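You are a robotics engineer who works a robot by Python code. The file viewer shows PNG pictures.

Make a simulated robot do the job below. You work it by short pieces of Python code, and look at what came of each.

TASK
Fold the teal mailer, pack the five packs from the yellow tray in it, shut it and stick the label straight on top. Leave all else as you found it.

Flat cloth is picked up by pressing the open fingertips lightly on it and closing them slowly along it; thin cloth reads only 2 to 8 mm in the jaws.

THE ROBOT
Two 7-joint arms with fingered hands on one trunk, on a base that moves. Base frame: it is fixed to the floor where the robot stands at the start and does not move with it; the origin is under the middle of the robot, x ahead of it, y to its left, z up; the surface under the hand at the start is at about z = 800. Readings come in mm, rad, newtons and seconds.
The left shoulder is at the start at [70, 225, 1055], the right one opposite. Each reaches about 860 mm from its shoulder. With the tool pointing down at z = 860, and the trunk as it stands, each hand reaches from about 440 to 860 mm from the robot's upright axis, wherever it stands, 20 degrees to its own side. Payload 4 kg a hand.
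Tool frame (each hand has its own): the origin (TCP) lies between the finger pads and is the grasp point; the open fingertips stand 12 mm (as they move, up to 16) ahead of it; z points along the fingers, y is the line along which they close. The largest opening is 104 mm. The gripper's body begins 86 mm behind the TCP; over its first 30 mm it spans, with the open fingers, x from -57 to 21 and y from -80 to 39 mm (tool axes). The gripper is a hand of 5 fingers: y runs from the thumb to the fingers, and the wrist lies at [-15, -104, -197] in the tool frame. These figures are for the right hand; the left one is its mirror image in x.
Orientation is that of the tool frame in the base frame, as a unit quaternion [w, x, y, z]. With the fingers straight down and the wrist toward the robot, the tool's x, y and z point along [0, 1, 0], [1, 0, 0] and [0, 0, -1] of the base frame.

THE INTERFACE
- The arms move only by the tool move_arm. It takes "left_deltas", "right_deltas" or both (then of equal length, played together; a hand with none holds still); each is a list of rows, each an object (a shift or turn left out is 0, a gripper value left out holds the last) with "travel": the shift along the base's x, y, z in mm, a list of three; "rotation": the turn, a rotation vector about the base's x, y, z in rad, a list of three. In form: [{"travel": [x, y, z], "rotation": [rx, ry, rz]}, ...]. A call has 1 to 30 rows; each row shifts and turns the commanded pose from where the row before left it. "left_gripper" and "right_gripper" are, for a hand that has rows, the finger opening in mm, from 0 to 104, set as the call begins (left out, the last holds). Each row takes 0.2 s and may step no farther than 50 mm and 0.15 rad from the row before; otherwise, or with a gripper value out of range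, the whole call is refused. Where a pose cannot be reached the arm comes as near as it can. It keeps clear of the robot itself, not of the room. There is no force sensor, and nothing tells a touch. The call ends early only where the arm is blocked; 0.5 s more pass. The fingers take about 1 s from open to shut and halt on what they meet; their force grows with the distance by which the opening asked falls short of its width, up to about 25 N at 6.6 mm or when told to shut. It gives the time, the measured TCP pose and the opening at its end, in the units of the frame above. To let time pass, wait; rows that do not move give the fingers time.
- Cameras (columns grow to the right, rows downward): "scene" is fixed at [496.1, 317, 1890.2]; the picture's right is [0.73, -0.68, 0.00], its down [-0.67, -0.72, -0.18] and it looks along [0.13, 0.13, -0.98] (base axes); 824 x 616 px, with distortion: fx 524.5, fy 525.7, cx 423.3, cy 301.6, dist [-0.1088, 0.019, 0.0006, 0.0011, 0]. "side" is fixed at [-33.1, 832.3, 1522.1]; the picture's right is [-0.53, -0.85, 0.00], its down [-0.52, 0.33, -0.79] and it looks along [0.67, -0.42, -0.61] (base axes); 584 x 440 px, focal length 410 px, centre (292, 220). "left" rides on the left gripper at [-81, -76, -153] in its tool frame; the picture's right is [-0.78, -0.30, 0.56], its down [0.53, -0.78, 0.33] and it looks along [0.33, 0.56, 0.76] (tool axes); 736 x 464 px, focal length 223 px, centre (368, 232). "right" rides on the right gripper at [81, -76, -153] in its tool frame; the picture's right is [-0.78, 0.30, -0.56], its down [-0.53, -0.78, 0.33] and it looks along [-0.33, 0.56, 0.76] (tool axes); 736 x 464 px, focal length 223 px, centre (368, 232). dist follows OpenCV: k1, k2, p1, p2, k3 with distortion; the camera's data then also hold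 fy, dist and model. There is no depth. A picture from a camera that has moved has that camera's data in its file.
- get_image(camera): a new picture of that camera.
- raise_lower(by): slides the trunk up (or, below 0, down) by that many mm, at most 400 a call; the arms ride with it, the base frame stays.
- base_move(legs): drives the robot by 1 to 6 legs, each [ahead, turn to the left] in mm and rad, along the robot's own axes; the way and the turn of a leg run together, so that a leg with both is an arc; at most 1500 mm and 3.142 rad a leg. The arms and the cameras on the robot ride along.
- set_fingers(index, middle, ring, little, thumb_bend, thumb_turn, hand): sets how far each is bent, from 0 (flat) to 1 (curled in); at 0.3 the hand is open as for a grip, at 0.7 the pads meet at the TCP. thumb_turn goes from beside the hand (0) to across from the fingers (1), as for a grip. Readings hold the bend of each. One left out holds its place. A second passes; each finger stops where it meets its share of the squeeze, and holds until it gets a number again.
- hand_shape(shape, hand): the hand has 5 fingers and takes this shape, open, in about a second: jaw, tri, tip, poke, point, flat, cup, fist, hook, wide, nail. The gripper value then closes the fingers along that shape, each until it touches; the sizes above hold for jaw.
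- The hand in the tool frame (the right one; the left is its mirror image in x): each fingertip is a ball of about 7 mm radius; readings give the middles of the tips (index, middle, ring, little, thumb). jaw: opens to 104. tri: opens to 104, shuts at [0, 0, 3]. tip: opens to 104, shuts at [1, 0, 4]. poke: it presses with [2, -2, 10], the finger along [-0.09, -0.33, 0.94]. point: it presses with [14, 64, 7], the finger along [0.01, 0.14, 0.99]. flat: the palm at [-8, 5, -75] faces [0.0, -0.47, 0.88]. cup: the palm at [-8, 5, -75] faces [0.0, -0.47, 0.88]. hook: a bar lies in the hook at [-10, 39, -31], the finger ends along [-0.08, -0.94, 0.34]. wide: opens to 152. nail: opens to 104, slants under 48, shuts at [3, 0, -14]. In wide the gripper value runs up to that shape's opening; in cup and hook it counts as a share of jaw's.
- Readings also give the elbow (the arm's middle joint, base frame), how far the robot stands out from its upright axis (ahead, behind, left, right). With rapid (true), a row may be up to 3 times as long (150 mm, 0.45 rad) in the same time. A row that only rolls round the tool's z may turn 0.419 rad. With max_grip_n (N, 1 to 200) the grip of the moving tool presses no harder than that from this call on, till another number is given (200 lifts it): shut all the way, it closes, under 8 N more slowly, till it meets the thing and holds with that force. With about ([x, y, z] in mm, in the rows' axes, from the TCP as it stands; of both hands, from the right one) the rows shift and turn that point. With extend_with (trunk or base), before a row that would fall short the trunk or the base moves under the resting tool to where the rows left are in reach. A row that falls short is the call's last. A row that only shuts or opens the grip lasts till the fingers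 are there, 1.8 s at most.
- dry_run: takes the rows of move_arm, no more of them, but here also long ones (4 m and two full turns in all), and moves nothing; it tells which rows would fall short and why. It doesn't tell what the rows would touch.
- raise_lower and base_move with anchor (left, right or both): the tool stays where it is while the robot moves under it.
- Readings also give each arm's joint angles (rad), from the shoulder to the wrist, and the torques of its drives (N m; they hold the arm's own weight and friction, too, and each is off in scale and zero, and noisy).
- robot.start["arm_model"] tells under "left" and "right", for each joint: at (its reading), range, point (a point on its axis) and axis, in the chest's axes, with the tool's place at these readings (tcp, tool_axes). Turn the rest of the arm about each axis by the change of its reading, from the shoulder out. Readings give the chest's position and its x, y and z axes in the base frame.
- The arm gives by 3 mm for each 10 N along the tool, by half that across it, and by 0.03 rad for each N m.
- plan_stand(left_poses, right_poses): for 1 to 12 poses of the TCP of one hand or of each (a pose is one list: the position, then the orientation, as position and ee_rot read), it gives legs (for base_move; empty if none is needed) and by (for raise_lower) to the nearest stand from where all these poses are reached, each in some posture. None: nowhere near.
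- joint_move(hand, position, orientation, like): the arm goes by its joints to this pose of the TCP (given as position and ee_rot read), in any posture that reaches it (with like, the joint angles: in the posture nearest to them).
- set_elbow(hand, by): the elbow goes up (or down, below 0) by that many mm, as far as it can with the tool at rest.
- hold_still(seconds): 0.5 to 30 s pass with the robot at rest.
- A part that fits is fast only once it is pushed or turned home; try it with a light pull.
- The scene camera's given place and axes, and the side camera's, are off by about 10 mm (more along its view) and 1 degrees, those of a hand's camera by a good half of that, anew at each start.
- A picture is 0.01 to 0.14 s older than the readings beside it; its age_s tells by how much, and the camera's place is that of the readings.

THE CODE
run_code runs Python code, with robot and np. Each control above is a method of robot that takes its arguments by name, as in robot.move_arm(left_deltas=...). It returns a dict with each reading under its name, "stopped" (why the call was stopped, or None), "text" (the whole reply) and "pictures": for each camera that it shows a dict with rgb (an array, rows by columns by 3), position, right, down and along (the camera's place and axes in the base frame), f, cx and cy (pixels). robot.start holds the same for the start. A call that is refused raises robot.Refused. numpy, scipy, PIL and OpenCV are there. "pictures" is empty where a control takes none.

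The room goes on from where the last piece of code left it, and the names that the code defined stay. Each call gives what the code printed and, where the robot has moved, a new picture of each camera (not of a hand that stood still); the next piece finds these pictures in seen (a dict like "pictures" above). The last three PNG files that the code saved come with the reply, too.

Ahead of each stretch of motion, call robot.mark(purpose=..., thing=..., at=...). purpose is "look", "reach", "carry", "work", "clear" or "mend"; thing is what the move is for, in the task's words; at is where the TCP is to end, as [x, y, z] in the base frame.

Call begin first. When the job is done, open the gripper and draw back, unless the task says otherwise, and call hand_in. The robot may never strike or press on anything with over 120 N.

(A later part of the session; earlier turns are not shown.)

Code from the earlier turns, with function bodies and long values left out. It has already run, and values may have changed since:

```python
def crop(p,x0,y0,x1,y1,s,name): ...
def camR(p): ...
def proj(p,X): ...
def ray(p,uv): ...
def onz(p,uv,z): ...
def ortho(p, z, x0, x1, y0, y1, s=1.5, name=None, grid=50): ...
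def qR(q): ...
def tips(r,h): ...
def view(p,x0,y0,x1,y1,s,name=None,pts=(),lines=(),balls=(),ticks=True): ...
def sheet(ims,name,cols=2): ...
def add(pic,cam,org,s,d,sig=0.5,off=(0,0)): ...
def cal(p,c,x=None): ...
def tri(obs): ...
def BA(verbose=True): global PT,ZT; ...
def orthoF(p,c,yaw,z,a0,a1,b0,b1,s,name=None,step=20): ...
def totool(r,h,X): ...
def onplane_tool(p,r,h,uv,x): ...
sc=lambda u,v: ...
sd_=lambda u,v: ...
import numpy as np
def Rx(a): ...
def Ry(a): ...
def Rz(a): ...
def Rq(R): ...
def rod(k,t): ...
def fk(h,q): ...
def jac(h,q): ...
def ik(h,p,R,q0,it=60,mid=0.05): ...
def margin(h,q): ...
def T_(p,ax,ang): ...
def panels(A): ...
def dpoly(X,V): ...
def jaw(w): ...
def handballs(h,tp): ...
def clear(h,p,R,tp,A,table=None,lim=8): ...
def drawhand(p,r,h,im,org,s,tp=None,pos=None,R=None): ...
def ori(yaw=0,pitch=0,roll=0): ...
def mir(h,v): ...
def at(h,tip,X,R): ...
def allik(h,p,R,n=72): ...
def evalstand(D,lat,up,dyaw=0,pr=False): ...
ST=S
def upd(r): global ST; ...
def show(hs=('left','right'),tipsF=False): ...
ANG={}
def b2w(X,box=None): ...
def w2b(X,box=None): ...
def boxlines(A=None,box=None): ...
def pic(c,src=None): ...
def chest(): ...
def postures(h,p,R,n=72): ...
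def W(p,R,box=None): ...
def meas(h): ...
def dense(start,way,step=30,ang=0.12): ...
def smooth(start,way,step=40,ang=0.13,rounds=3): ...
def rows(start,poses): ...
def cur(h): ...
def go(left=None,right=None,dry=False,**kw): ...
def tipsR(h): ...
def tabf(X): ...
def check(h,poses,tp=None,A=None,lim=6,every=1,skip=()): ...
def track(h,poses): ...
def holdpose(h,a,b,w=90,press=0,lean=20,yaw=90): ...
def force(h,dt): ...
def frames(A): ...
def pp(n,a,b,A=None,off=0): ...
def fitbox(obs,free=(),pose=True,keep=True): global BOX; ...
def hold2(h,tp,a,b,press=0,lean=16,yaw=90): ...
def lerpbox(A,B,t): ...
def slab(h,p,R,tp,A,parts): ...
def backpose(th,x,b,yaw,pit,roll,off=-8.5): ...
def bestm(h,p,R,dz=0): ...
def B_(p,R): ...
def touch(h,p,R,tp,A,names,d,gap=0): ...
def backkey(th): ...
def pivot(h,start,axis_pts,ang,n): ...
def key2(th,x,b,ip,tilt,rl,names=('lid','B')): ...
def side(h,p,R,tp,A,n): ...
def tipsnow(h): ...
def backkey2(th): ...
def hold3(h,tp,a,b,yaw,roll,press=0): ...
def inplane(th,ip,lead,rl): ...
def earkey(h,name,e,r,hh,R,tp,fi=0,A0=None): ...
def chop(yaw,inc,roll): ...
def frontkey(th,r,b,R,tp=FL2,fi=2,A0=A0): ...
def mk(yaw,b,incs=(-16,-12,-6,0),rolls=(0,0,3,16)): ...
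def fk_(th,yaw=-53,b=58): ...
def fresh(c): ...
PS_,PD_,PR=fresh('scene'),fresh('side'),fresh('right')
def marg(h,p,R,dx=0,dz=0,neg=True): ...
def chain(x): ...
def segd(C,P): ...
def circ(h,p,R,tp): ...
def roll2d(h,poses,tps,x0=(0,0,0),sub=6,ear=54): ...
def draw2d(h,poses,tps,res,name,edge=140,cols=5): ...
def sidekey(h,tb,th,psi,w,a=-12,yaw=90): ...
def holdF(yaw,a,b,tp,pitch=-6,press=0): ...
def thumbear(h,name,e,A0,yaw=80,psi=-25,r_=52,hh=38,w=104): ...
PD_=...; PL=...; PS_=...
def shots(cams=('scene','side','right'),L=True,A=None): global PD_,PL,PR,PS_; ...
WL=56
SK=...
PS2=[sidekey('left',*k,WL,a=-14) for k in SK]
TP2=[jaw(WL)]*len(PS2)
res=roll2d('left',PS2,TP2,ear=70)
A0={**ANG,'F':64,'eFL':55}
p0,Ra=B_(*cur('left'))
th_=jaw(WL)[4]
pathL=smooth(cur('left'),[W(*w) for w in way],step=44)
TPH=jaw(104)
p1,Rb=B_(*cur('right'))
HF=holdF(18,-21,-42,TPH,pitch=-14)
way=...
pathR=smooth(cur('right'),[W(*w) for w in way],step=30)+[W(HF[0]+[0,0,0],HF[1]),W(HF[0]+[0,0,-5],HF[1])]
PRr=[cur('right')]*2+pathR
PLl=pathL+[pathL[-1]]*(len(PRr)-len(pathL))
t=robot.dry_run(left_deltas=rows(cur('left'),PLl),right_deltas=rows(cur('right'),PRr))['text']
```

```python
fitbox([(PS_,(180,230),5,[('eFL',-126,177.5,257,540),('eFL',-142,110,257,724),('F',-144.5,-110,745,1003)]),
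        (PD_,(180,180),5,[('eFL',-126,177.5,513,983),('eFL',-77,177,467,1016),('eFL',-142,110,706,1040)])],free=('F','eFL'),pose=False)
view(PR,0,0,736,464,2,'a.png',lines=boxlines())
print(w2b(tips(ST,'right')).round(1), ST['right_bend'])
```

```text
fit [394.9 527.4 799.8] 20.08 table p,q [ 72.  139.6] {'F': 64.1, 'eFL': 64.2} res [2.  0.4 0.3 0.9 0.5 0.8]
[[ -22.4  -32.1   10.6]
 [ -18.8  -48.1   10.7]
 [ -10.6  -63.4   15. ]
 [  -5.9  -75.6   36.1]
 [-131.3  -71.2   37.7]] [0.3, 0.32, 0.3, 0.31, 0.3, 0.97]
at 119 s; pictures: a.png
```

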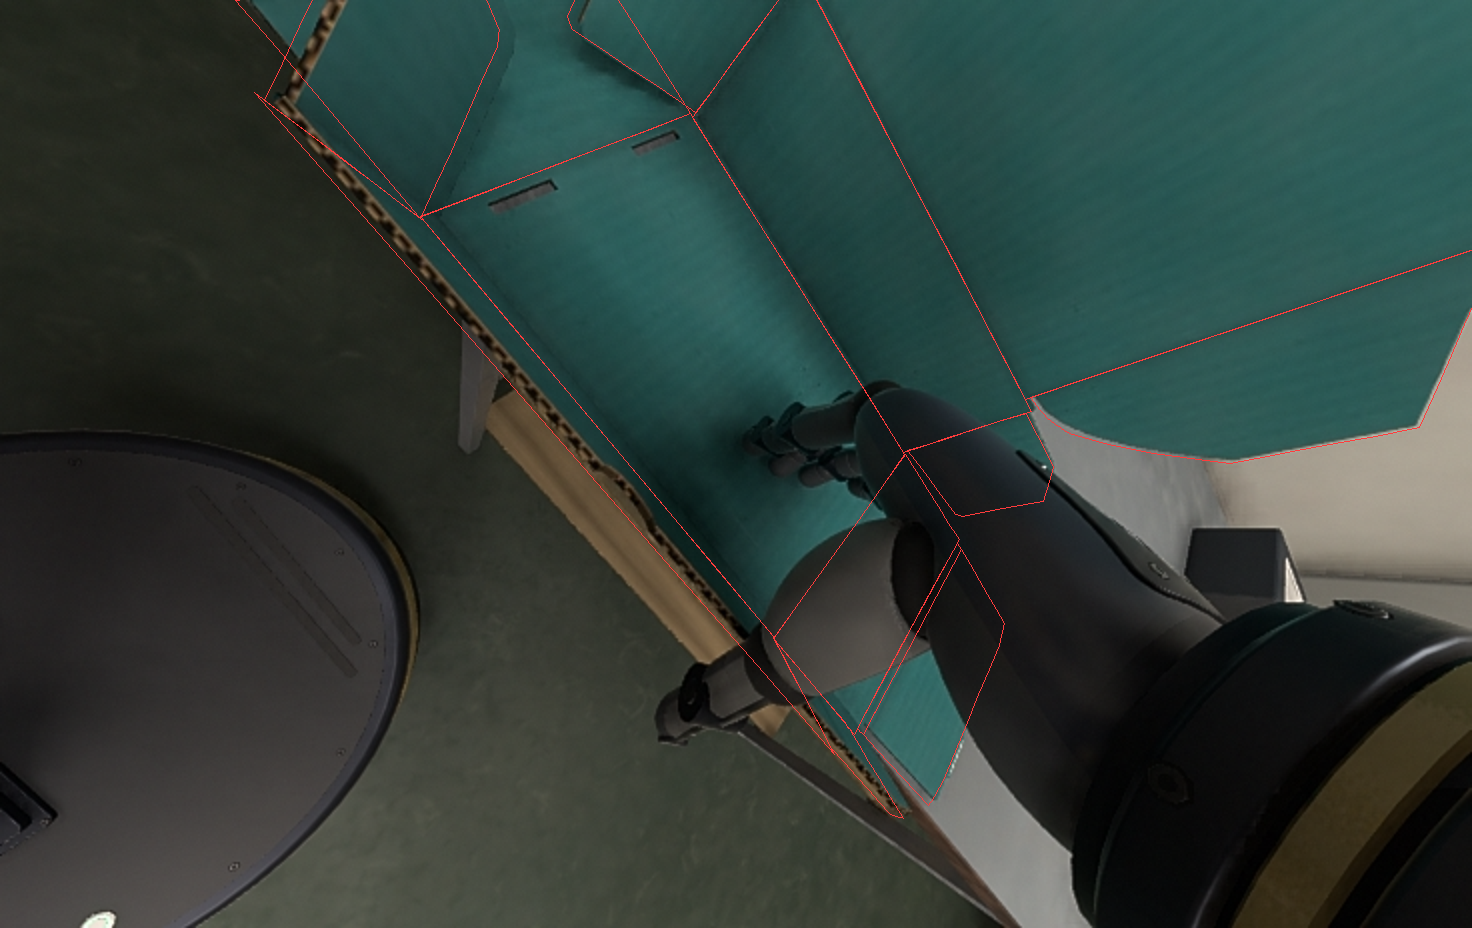

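```python
P_=dense(cur('left'),[W(*k) for k in PS2[1:9]],step=15,ang=0.1)
print(len(P_))
pr_,Rr_=cur('right')
robot.mark(purpose='work',thing='left side wall of the teal mailer',at=[float(x) for x in P_[-1][0]])
r=go(left=P_,right=[(pr_+[0,0,-1.5],Rr_)]); show()
ANG.update(oL=87,sL=24,iL=20,eFL=88,eBL=88); shots(('scene','side','right'))
```

```text
17
left off target [-0.4  1.5  0.6] turn [-0.004 -0.006  0.006] w 56.5
right off target [-0.3  2.8  4.4] turn [ 0.018 -0.027 -0.005] w 104.2
left [341.8 632.2 874.8] w 56.5 q [ 0.15  0.36 -0.16  1.75  2.28 -1.14 -1.45] tq [ 9.16  2.47  2.81  5.86  0.75 -0.04 -0.16] elbow [-20. 834. 762.]
right [342.7 451.6 825.7] w 104.2 q [ 1.16  0.75 -1.21  2.28  1.   -1.61  0.93] tq [ 6.9   1.54  2.39  1.17 -0.24 -0.11  0.06] elbow [304. 112. 969.]
at 123 s; pictures: scene, left, side, a.png, b.png, c.png
```

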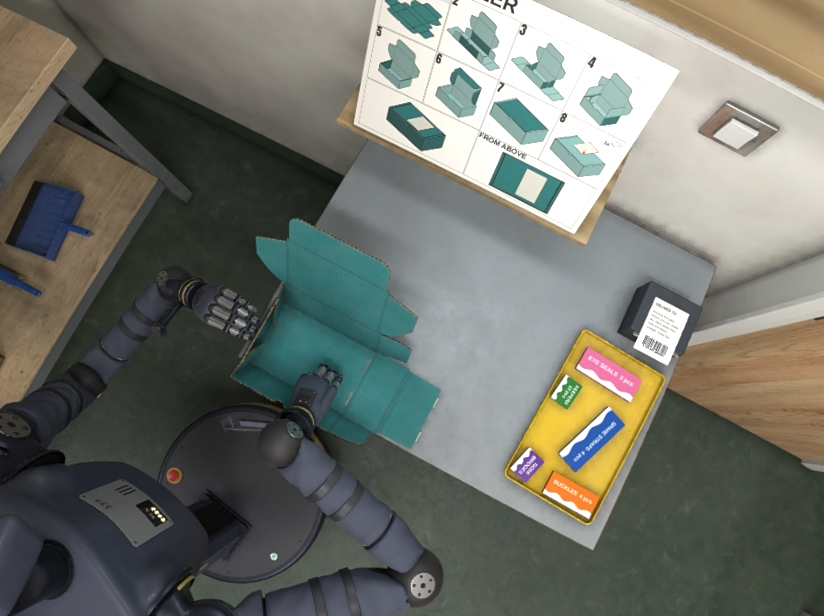

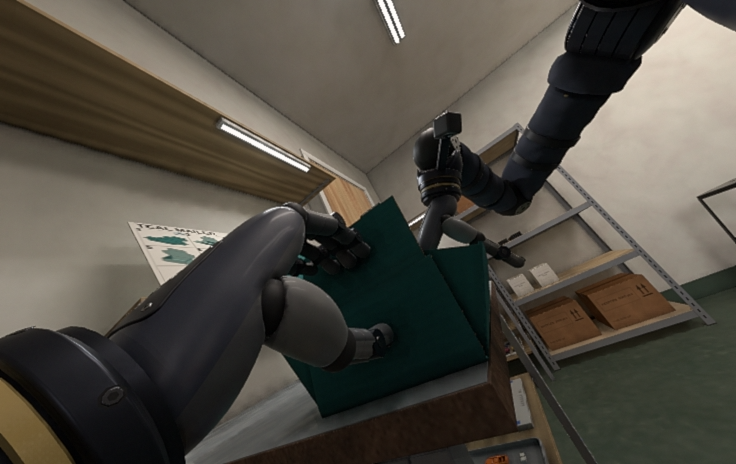

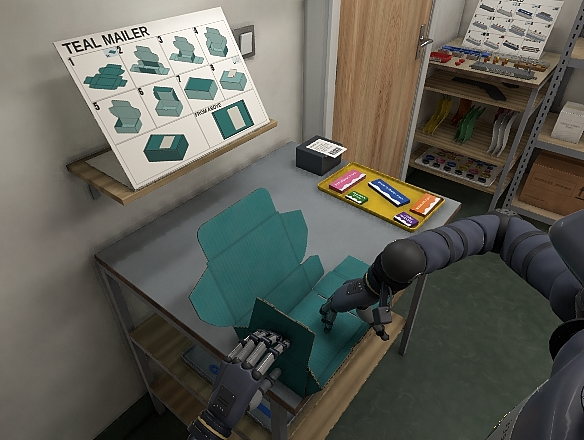

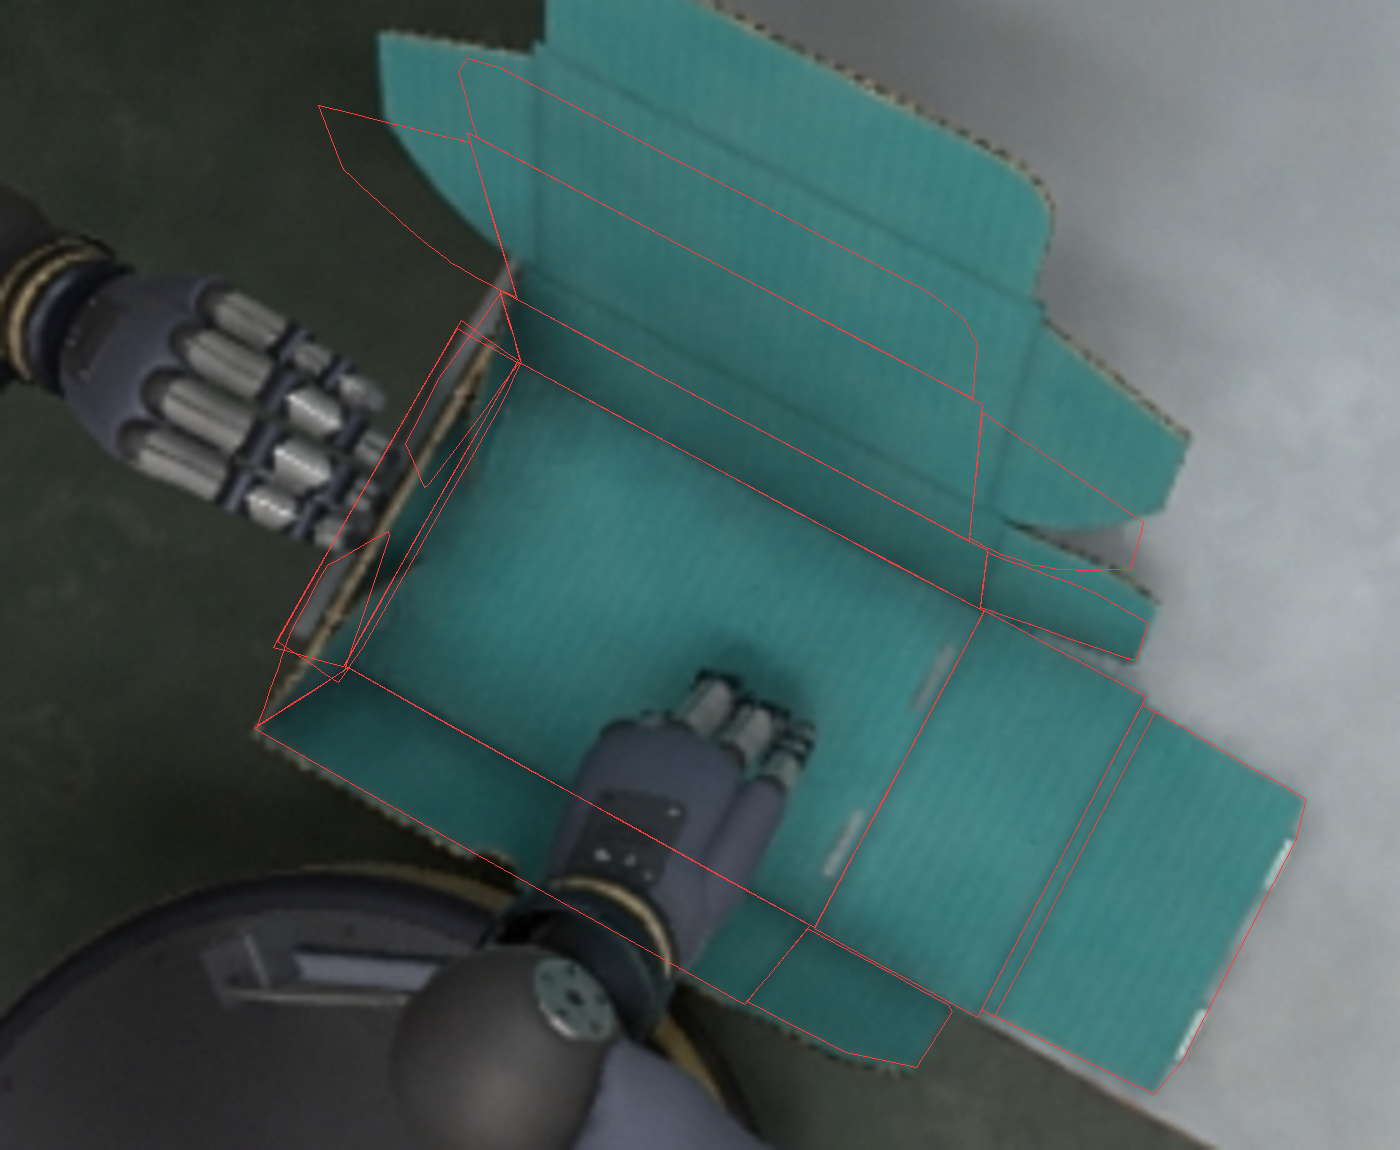

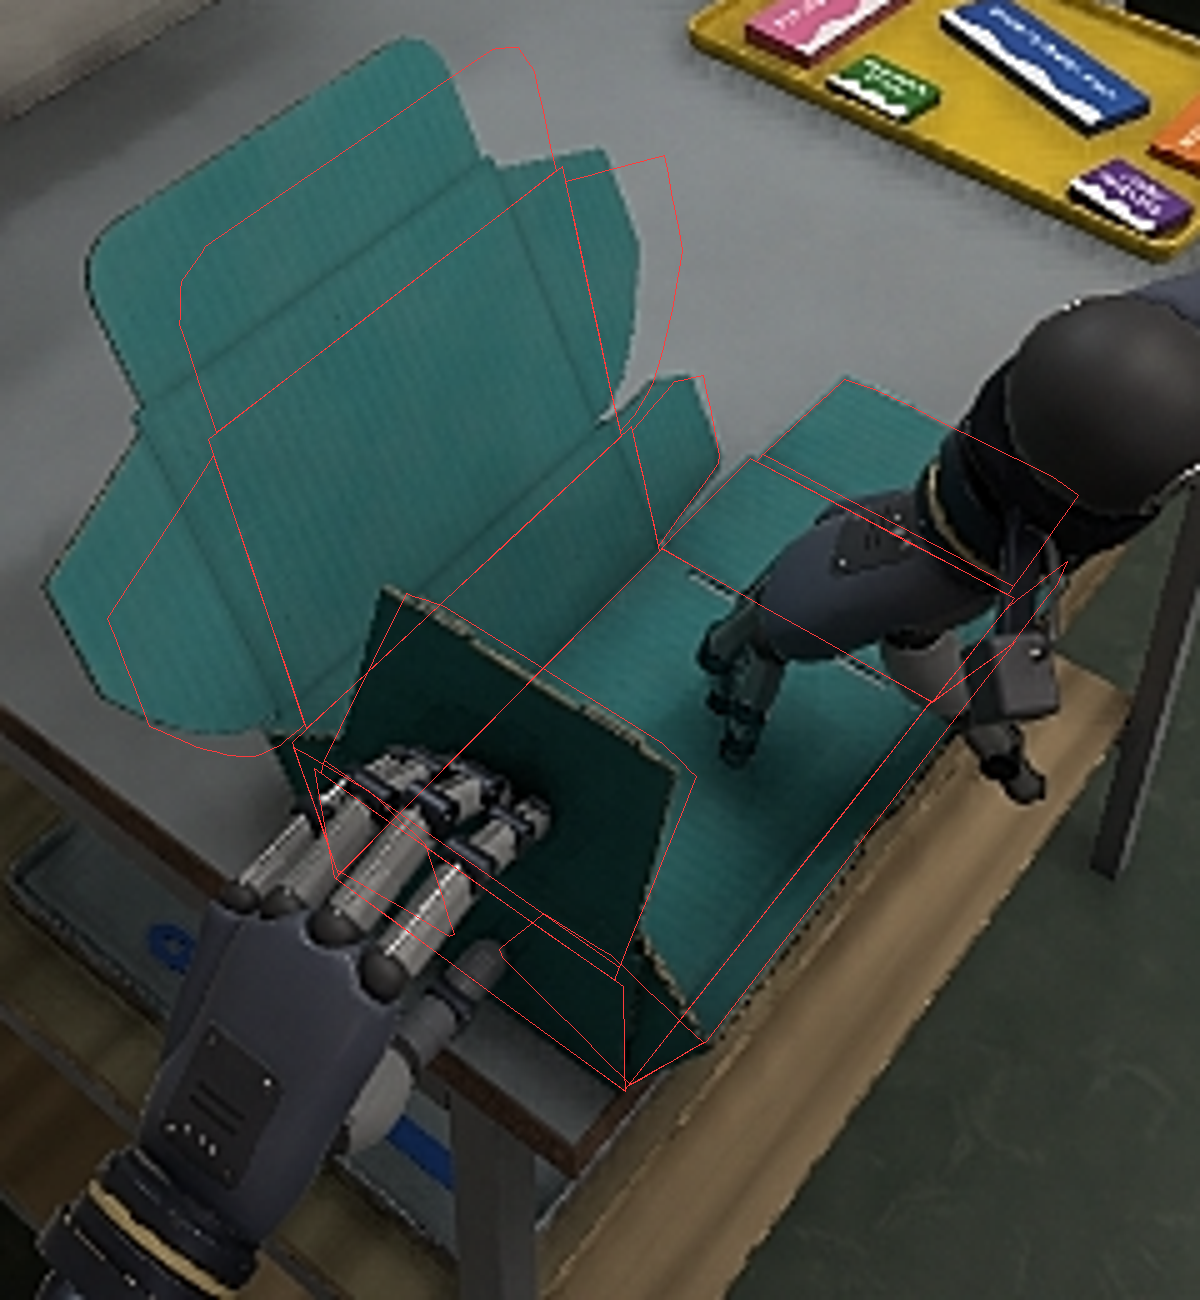

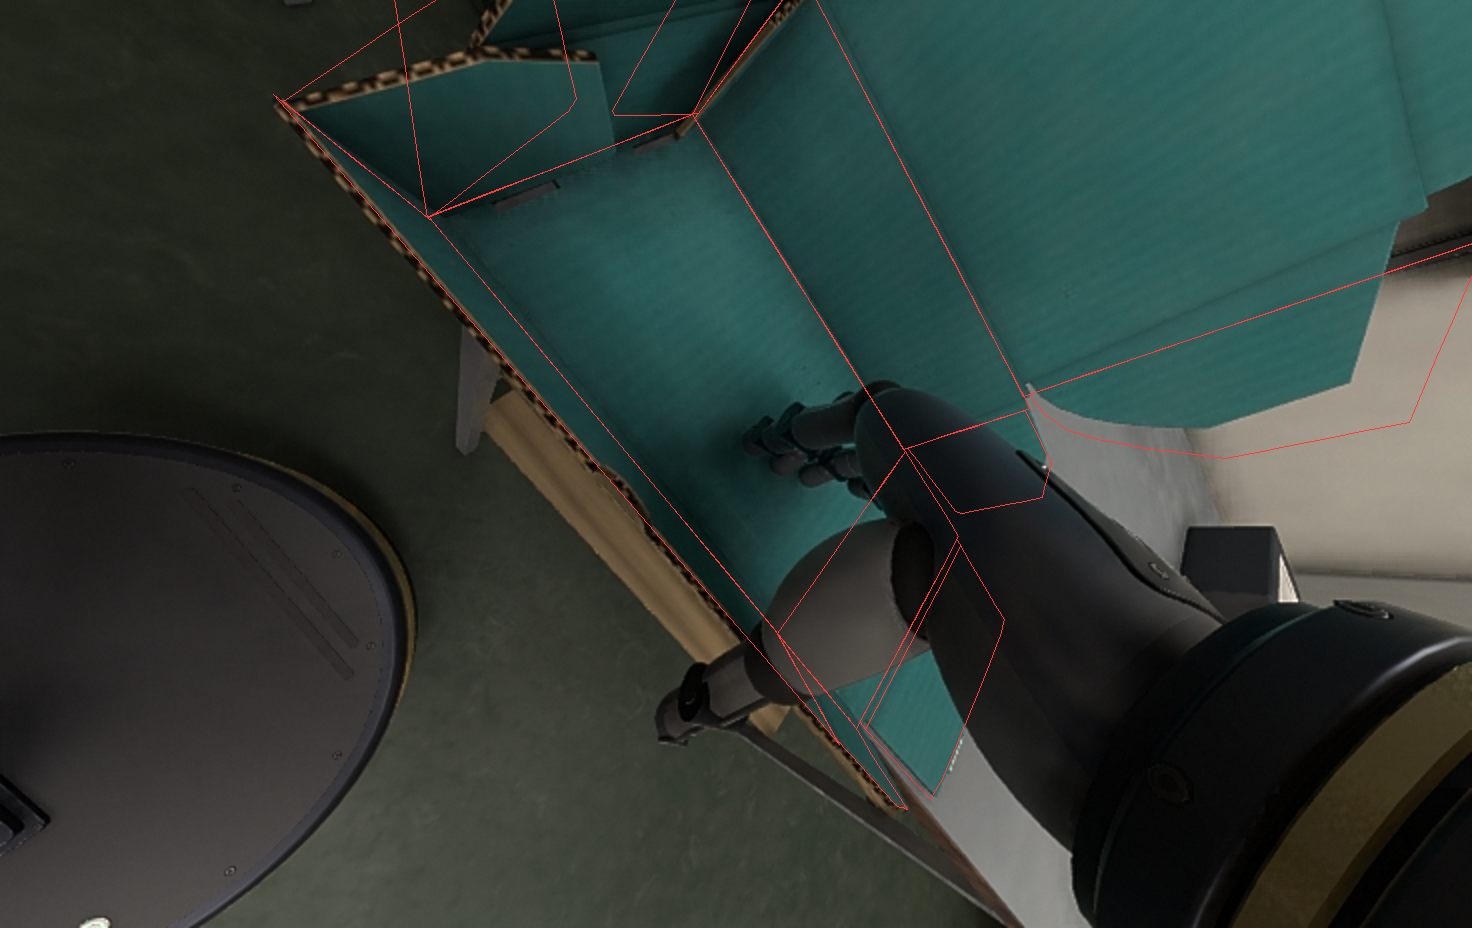

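```python
view(PR,100,0,460,160,4,'a.png'); view(PL,220,170,540,440,4,'b.png'); view(PD_,220,280,340,410,10,'c.png')
```

```text
at 123 s; pictures: a.png, b.png, c.png
```

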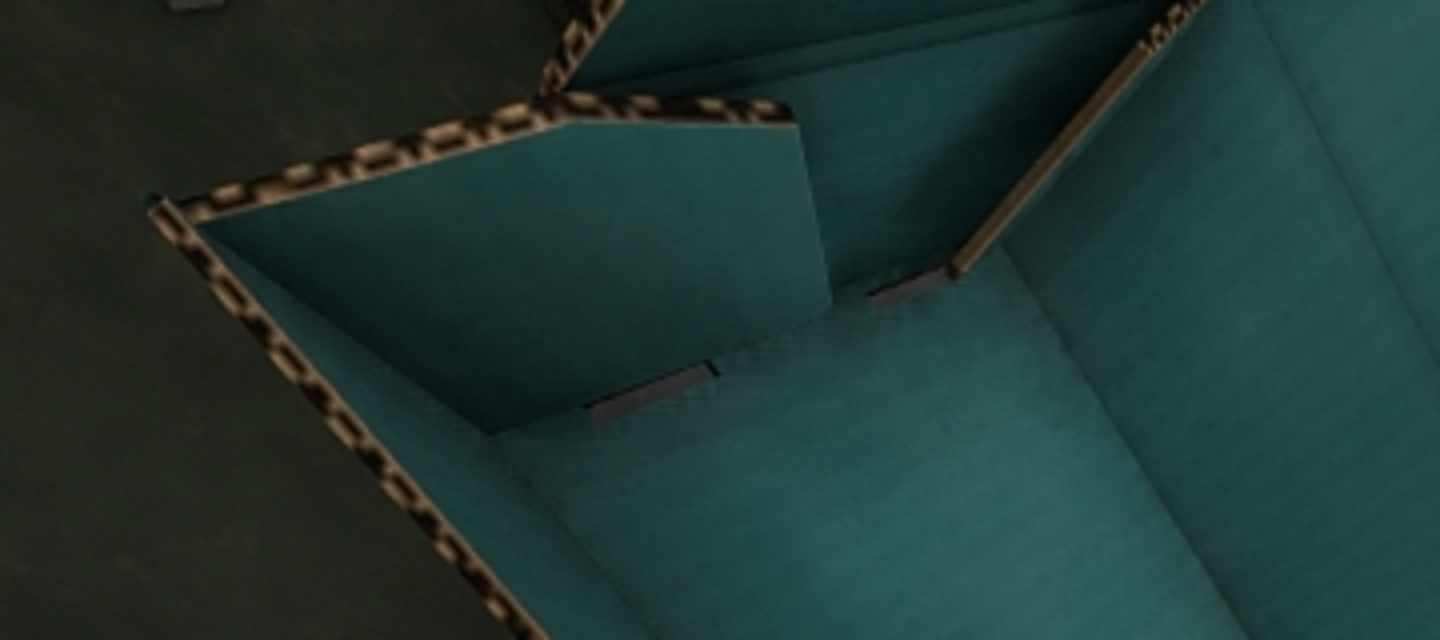

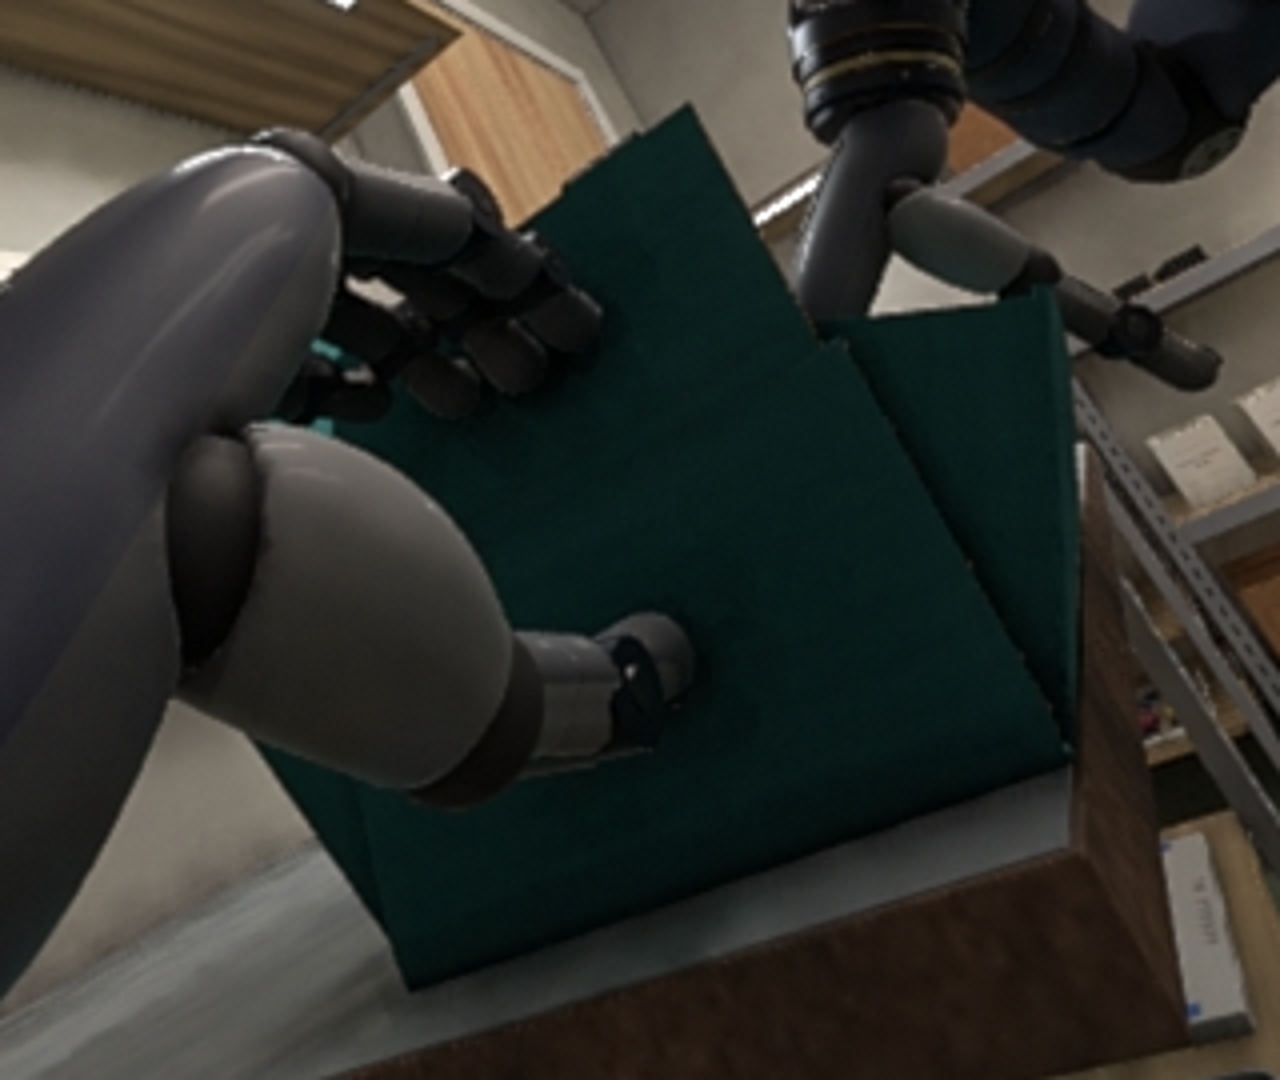

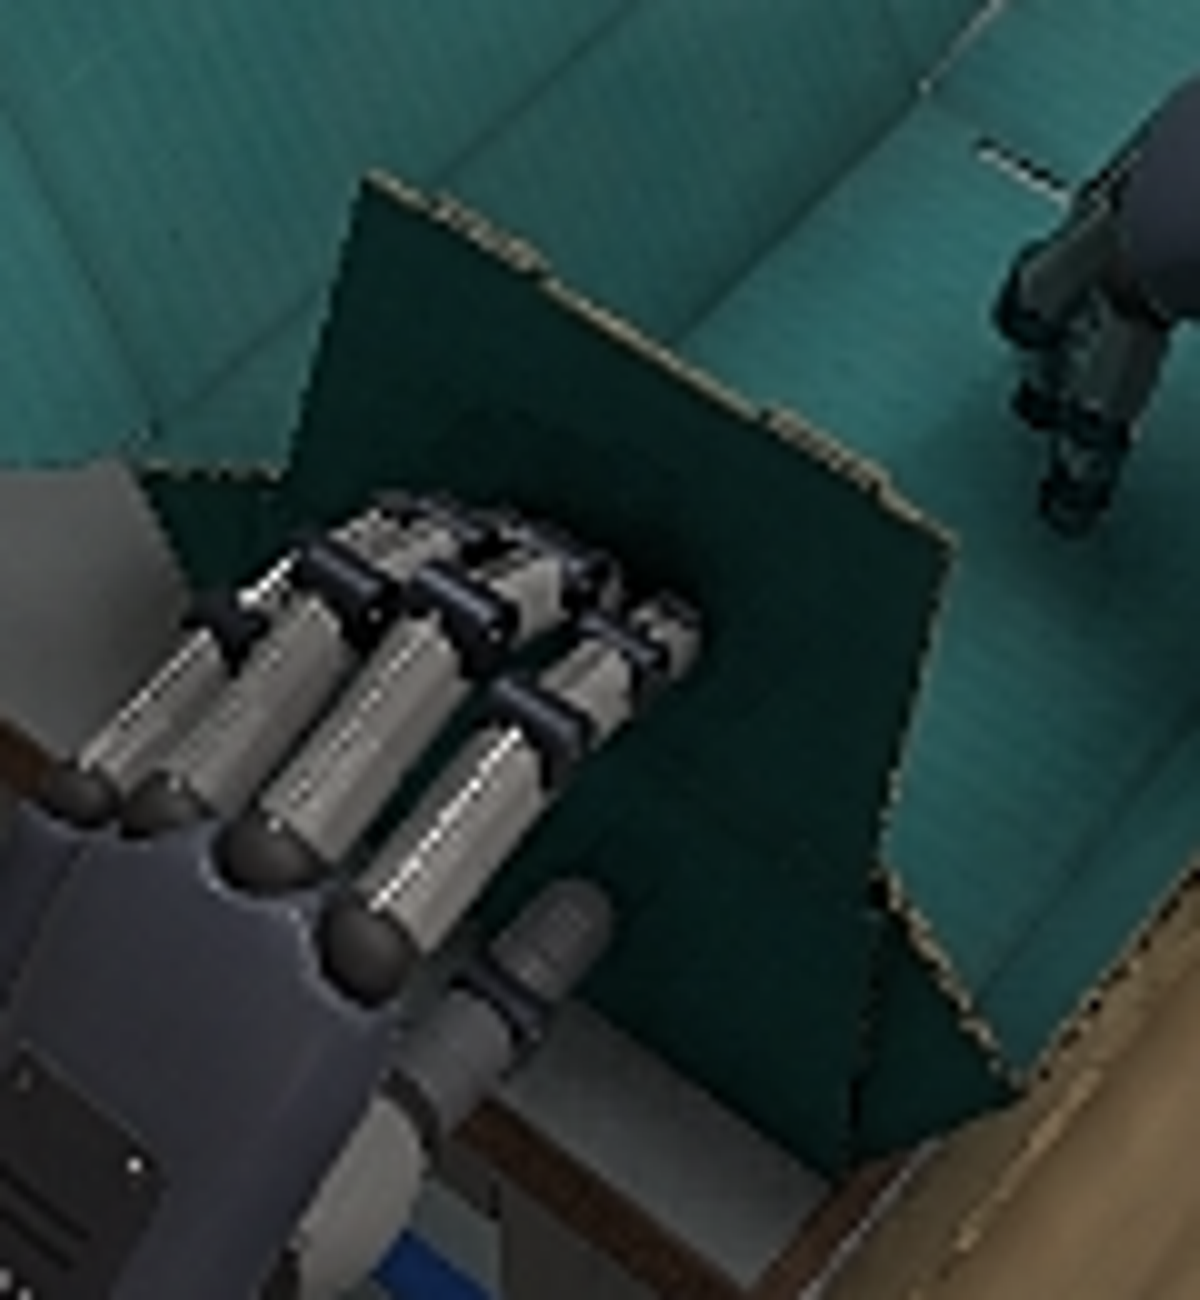

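```python
ANG.update(oL=98,sL=12,iL=12,eFL=105,eBL=105,B=61)
fitbox([(PR,(100,0),4,[('eFL',-142,110,190,215),('eFL',-140,152,570,105),('eFL',-126,177.5,793,115),('eFL',-76,177.5,830,303),('eBL',76,177.5,955,272),('eBL',126,177.5,1148,45),('F',-144.5,110,155,203)]),
        (PL,(220,170),4,[('iL',-66,264,688,102),('oL',-72.5,187,843,340),('oL',-72.5,112,1068,762),('oL',72.5,112,412,990)]),
        (PD_,(220,280),10,[('iL',69,264,370,176),('iL',-69,264,950,542),('eBL',142,110,137,470),('eFL',-142,110,1015,1085)]),
        (PS_,(180,230),5,[('dL',255,166.5,380,35),('dR',255,-166.5,1190,436),('lid',284.5,102,535,45),('lid',284.5,-102,1042,305),('eBR',126,-177.5,1158,603),('iR',69,-264,1306,801),('iR',-66,-264,1158,1093),('F',-144.5,110,255,733)])],free=('oL','sL','iL','eFL','eBL','F','B','lid','dL','dR','eBR'))
print(w2b(tips(ST,'left')).round(1))
L=boxlines(); view(PR,100,0,460,160,4,'a.png',lines=L); view(PL,220,170,540,440,4,'b.png',lines=L); view(PD_,220,280,340,410,10,'c.png',lines=L)
```

```text
fit [397.6 527.9 799.8] 20.15 table p,q [ 74.7 140.2] {'oL': 101.5, 'sL': -43.0, 'iL': 49.8, 'eFL': 104.3, 'eBL': 106.8, 'F': 62.3, 'B': 62.2, 'lid': 3.9, 'dL': 7.4, 'dR': 0.5, 'eBR': -5.0} res [2.3 0.9 0.5 1.3 0.5 0.4 1.8 0.1 0.2 4.8 3.7 2.4 1.6 1.1 0.9 0.6 0.7 0.5
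 0.6 0.8 3.3 0.9 1.1]
[[-23.1 104.7 108.2]
 [ -4.9 104.5 106.9]
 [ 11.8 107.8 109.8]
 [ 26.2 119.1 115.6]
 [-16.8 122.6  39.4]]
at 123 s; pictures: a.png, b.png, c.png
```

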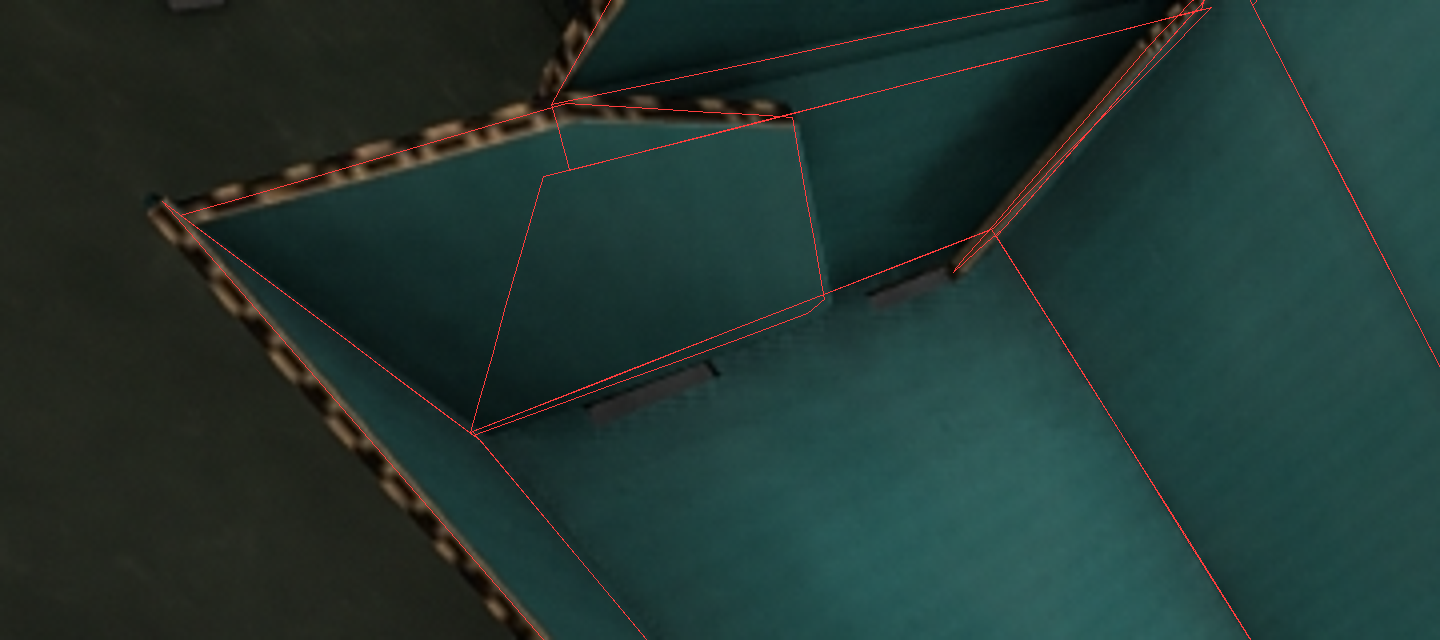

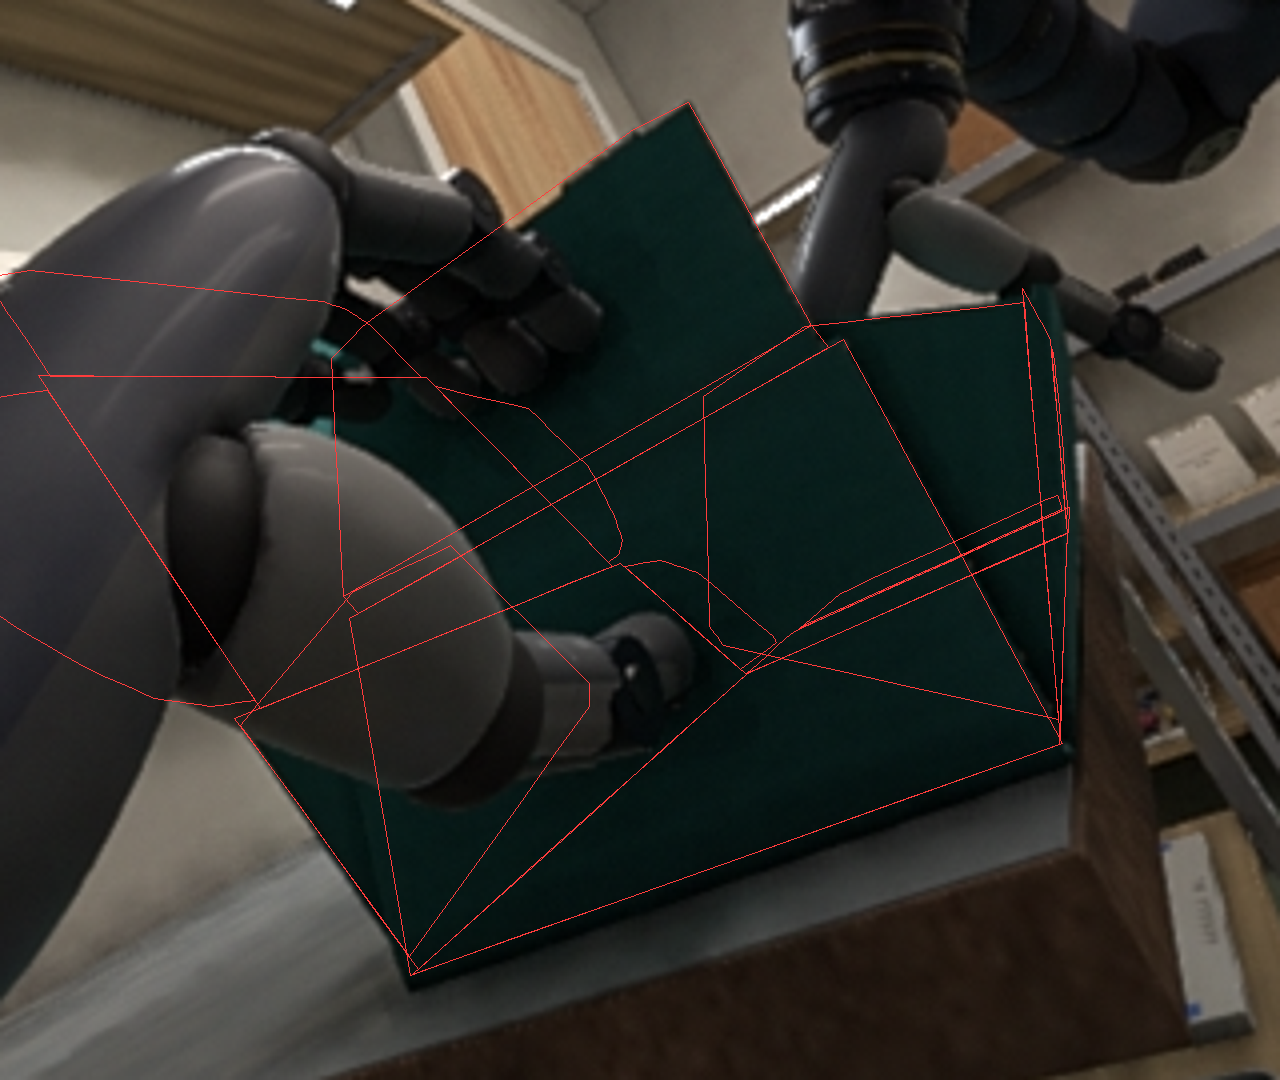

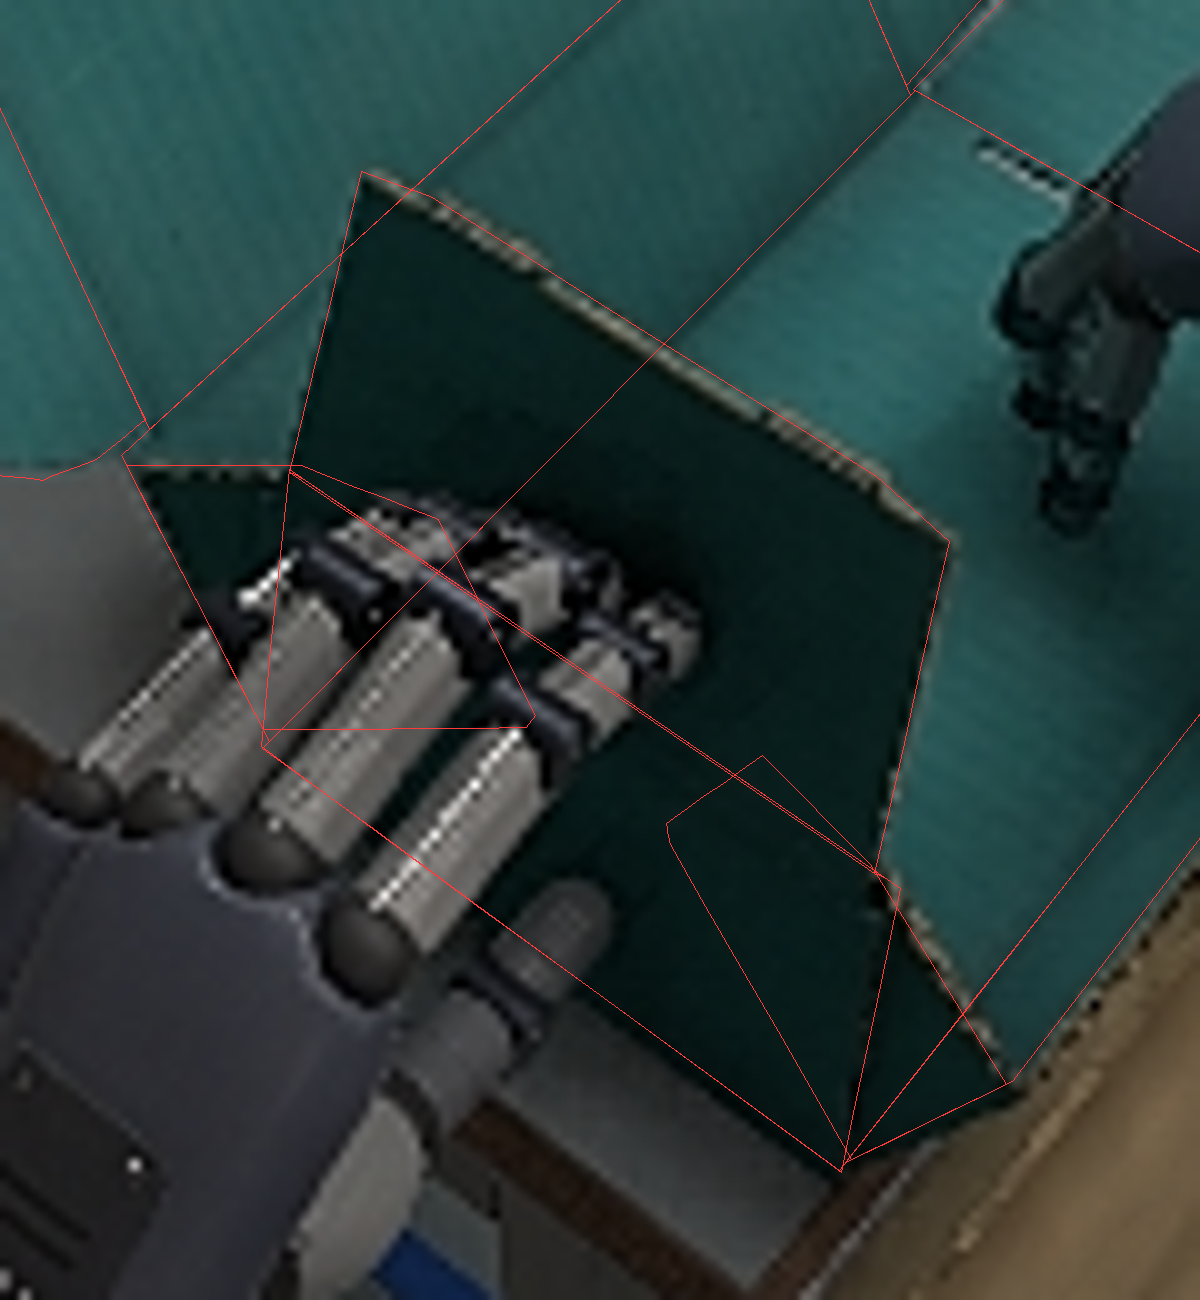

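```python
BOX=dict(c=np.array([396.0,527.5,799.8]),yaw=20.1); ANG.update(oL=100,sL=4,iL=4)
pR,RR=B_(*meas('right')); tpR=tipsR('right')
for y in(-50,-40,-30,-20,-14,-8):
    tp=tpR.copy(); tp[4]=[0,y,3]
    f=[f for f in np.arange(55,120,.5) if min([c[0] for c in clear('right',pR,RR,tp,{**ANG,'F':f},None,40) if c[2]=='F' and c[1]=='th'])>0][0]
    print(y,round(.3+(y+60)/130,2),f,(pR+RR@tp[4]).round())
P_=[W(*sidekey('left',*k,WL,a=-14)) for k in((129,46,-15),(134,54,-15),(136,61,-15))]
robot.mark(purpose='work',thing='left side wall of the teal mailer',at=[float(x) for x in P_[-1][0]])
r=go(left=P_); show()
```

```text
Traceback (most recent call last):
  File "code108", line 5, in <module>
    f=[f for f in np.arange(55,120,.5) if min([c[0] for c in clear('right',pR,RR,tp,{**ANG,'F':f},None,40) if c[2]=='F' and c[1]=='th'])>0][0]
                                          ~~~^^^^^^^^^^^^^^^^^^^^^^^^^^^^^^^^^^^^^^^^^^^^^^^^^^^^^^^^^^^^^^^^^^^^^^^^^^^^^^^^^^^^^^^^^^^
ValueError: min() iterable argument is empty
at 123 s; pictures: none, as the robot has not moved
```

```python
def thgap(tp,f): return min([c[0] for c in clear('right',pR,RR,tp,{**ANG,'F':f},None,200) if c[2]=='F' and c[1]=='th'])
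for y in(-50,-40,-30,-20,-14,-8):
    tp=tpR.copy(); tp[4]=[0,y,3]
    f=[f for f in np.arange(115,55,-.5) if thgap(tp,f)<0][0]
    print(y,round(.3+(y+60)/130,2),f,(pR+RR@tp[4]).round())
P_=[W(*sidekey('left',*k,WL,a=-14)) for k in((129,46,-15),(134,54,-15),(136,61,-15))]
robot.mark(purpose='work',thing='left side wall of the teal mailer',at=[float(x) for x in P_[-1][0]])
r=go(left=P_); show()
```

```text
-50 0.38 68.0 [-123.  -67.   33.]
-40 0.45 73.0 [-114.  -65.   31.]
-30 0.53 78.0 [-105.  -62.   29.]
-20 0.61 83.0 [-95. -59.  27.]
-14 0.65 86.5 [-90. -57.  26.]
-8 0.7 88.5 [-84. -56.  25.]
left off target [ 0.1 -0.3 -0.6] turn [ 0.002 -0.001 -0.003] w 56.6
left [338.6 643.6 895.6] w 56.6 q [ 0.17  0.4  -0.13  1.79  2.29 -1.14 -1.39] tq [ 1.023e+01  3.510e+00  3.210e+00  5.350e+00  7.600e-01  1.000e-02
 -8.000e-02] elbow [-19. 846. 764.]
right [341.5 450.9 826.5] w 104.5 q [ 1.16  0.75 -1.21  2.28  1.   -1.61  0.93] tq [ 6.57  2.01  1.75  1.18 -0.28  0.02  0.11] elbow [304. 112. 969.]
at 124 s; pictures: scene, left, side
```

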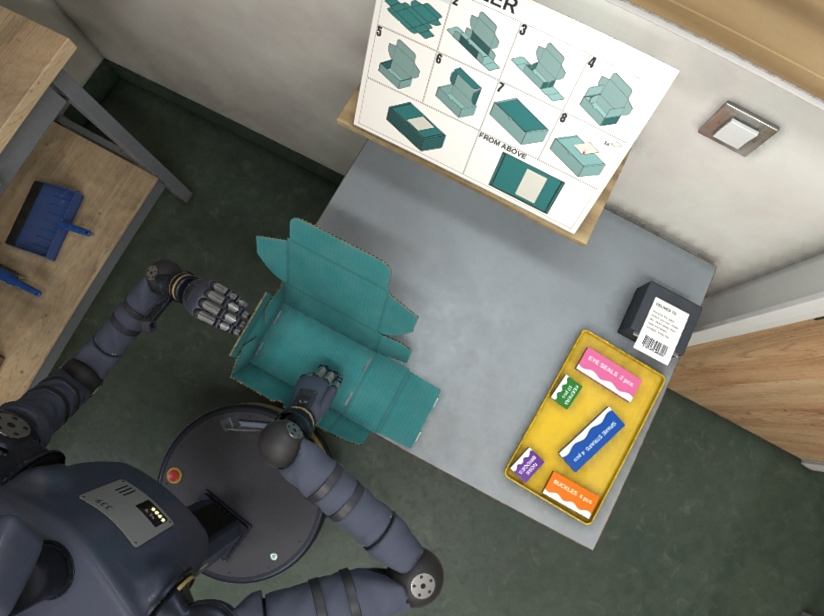

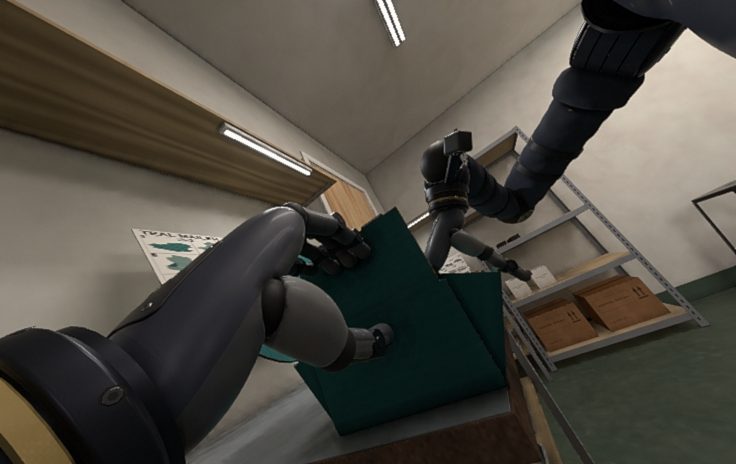

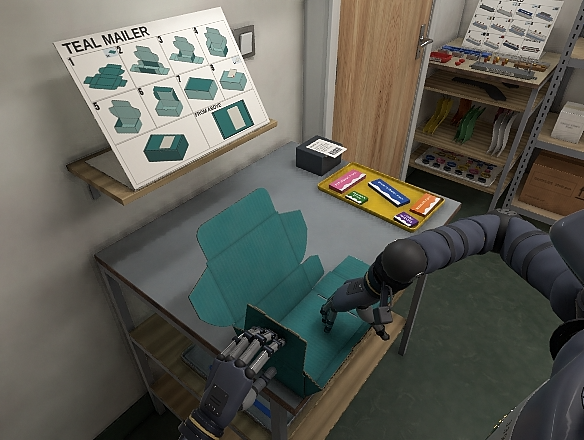

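```python
robot.mark(purpose='work',thing='front wall of the teal mailer',at=[float(x) for x in meas('right')[0]])
r=upd(robot.set_fingers(thumb_bend=0.64,hand='right')); show(); print(ST['right_bend'],tipsR('right').round(1),w2b(tips(ST,'right')).round(1))
ANG.update(F=86,oL=86,eFL=88,eBL=87,sL=3,iL=3); shots(('left','side','right'))
```

```text
left [339.1 644.  895.5] w 56.5 q [ 0.17  0.4  -0.13  1.79  2.29 -1.14 -1.39] tq [ 9.16  3.82  3.15  5.67  0.76 -0.05 -0.1 ] elbow [-19. 846. 764.]
right [343.4 451.5 827. ] w 49.2 q [ 1.16  0.76 -1.21  2.28  0.99 -1.61  0.93] tq [ 6.95  1.21  2.08  1.05  0.   -0.26  0.04] elbow [303. 109. 972.]
[0.3, 0.27, 0.3, 0.31, 0.62, 0.98] [[  5.5  58.4   3.5]
 [-10.6  65.3   2.8]
 [-28.2  59.6   0.7]
 [-42.4  56.  -19.3]
 [  7.2  -5.7  -0.8]] [[-23.1 -31.8  11.7]
 [-11.6 -45.1  11.9]
 [-11.3 -63.3  16.1]
 [ -6.9 -75.5  37.2]
 [-82.9 -48.   28.7]]
at 126 s; pictures: scene, right, side, a.png, b.png, c.png
```

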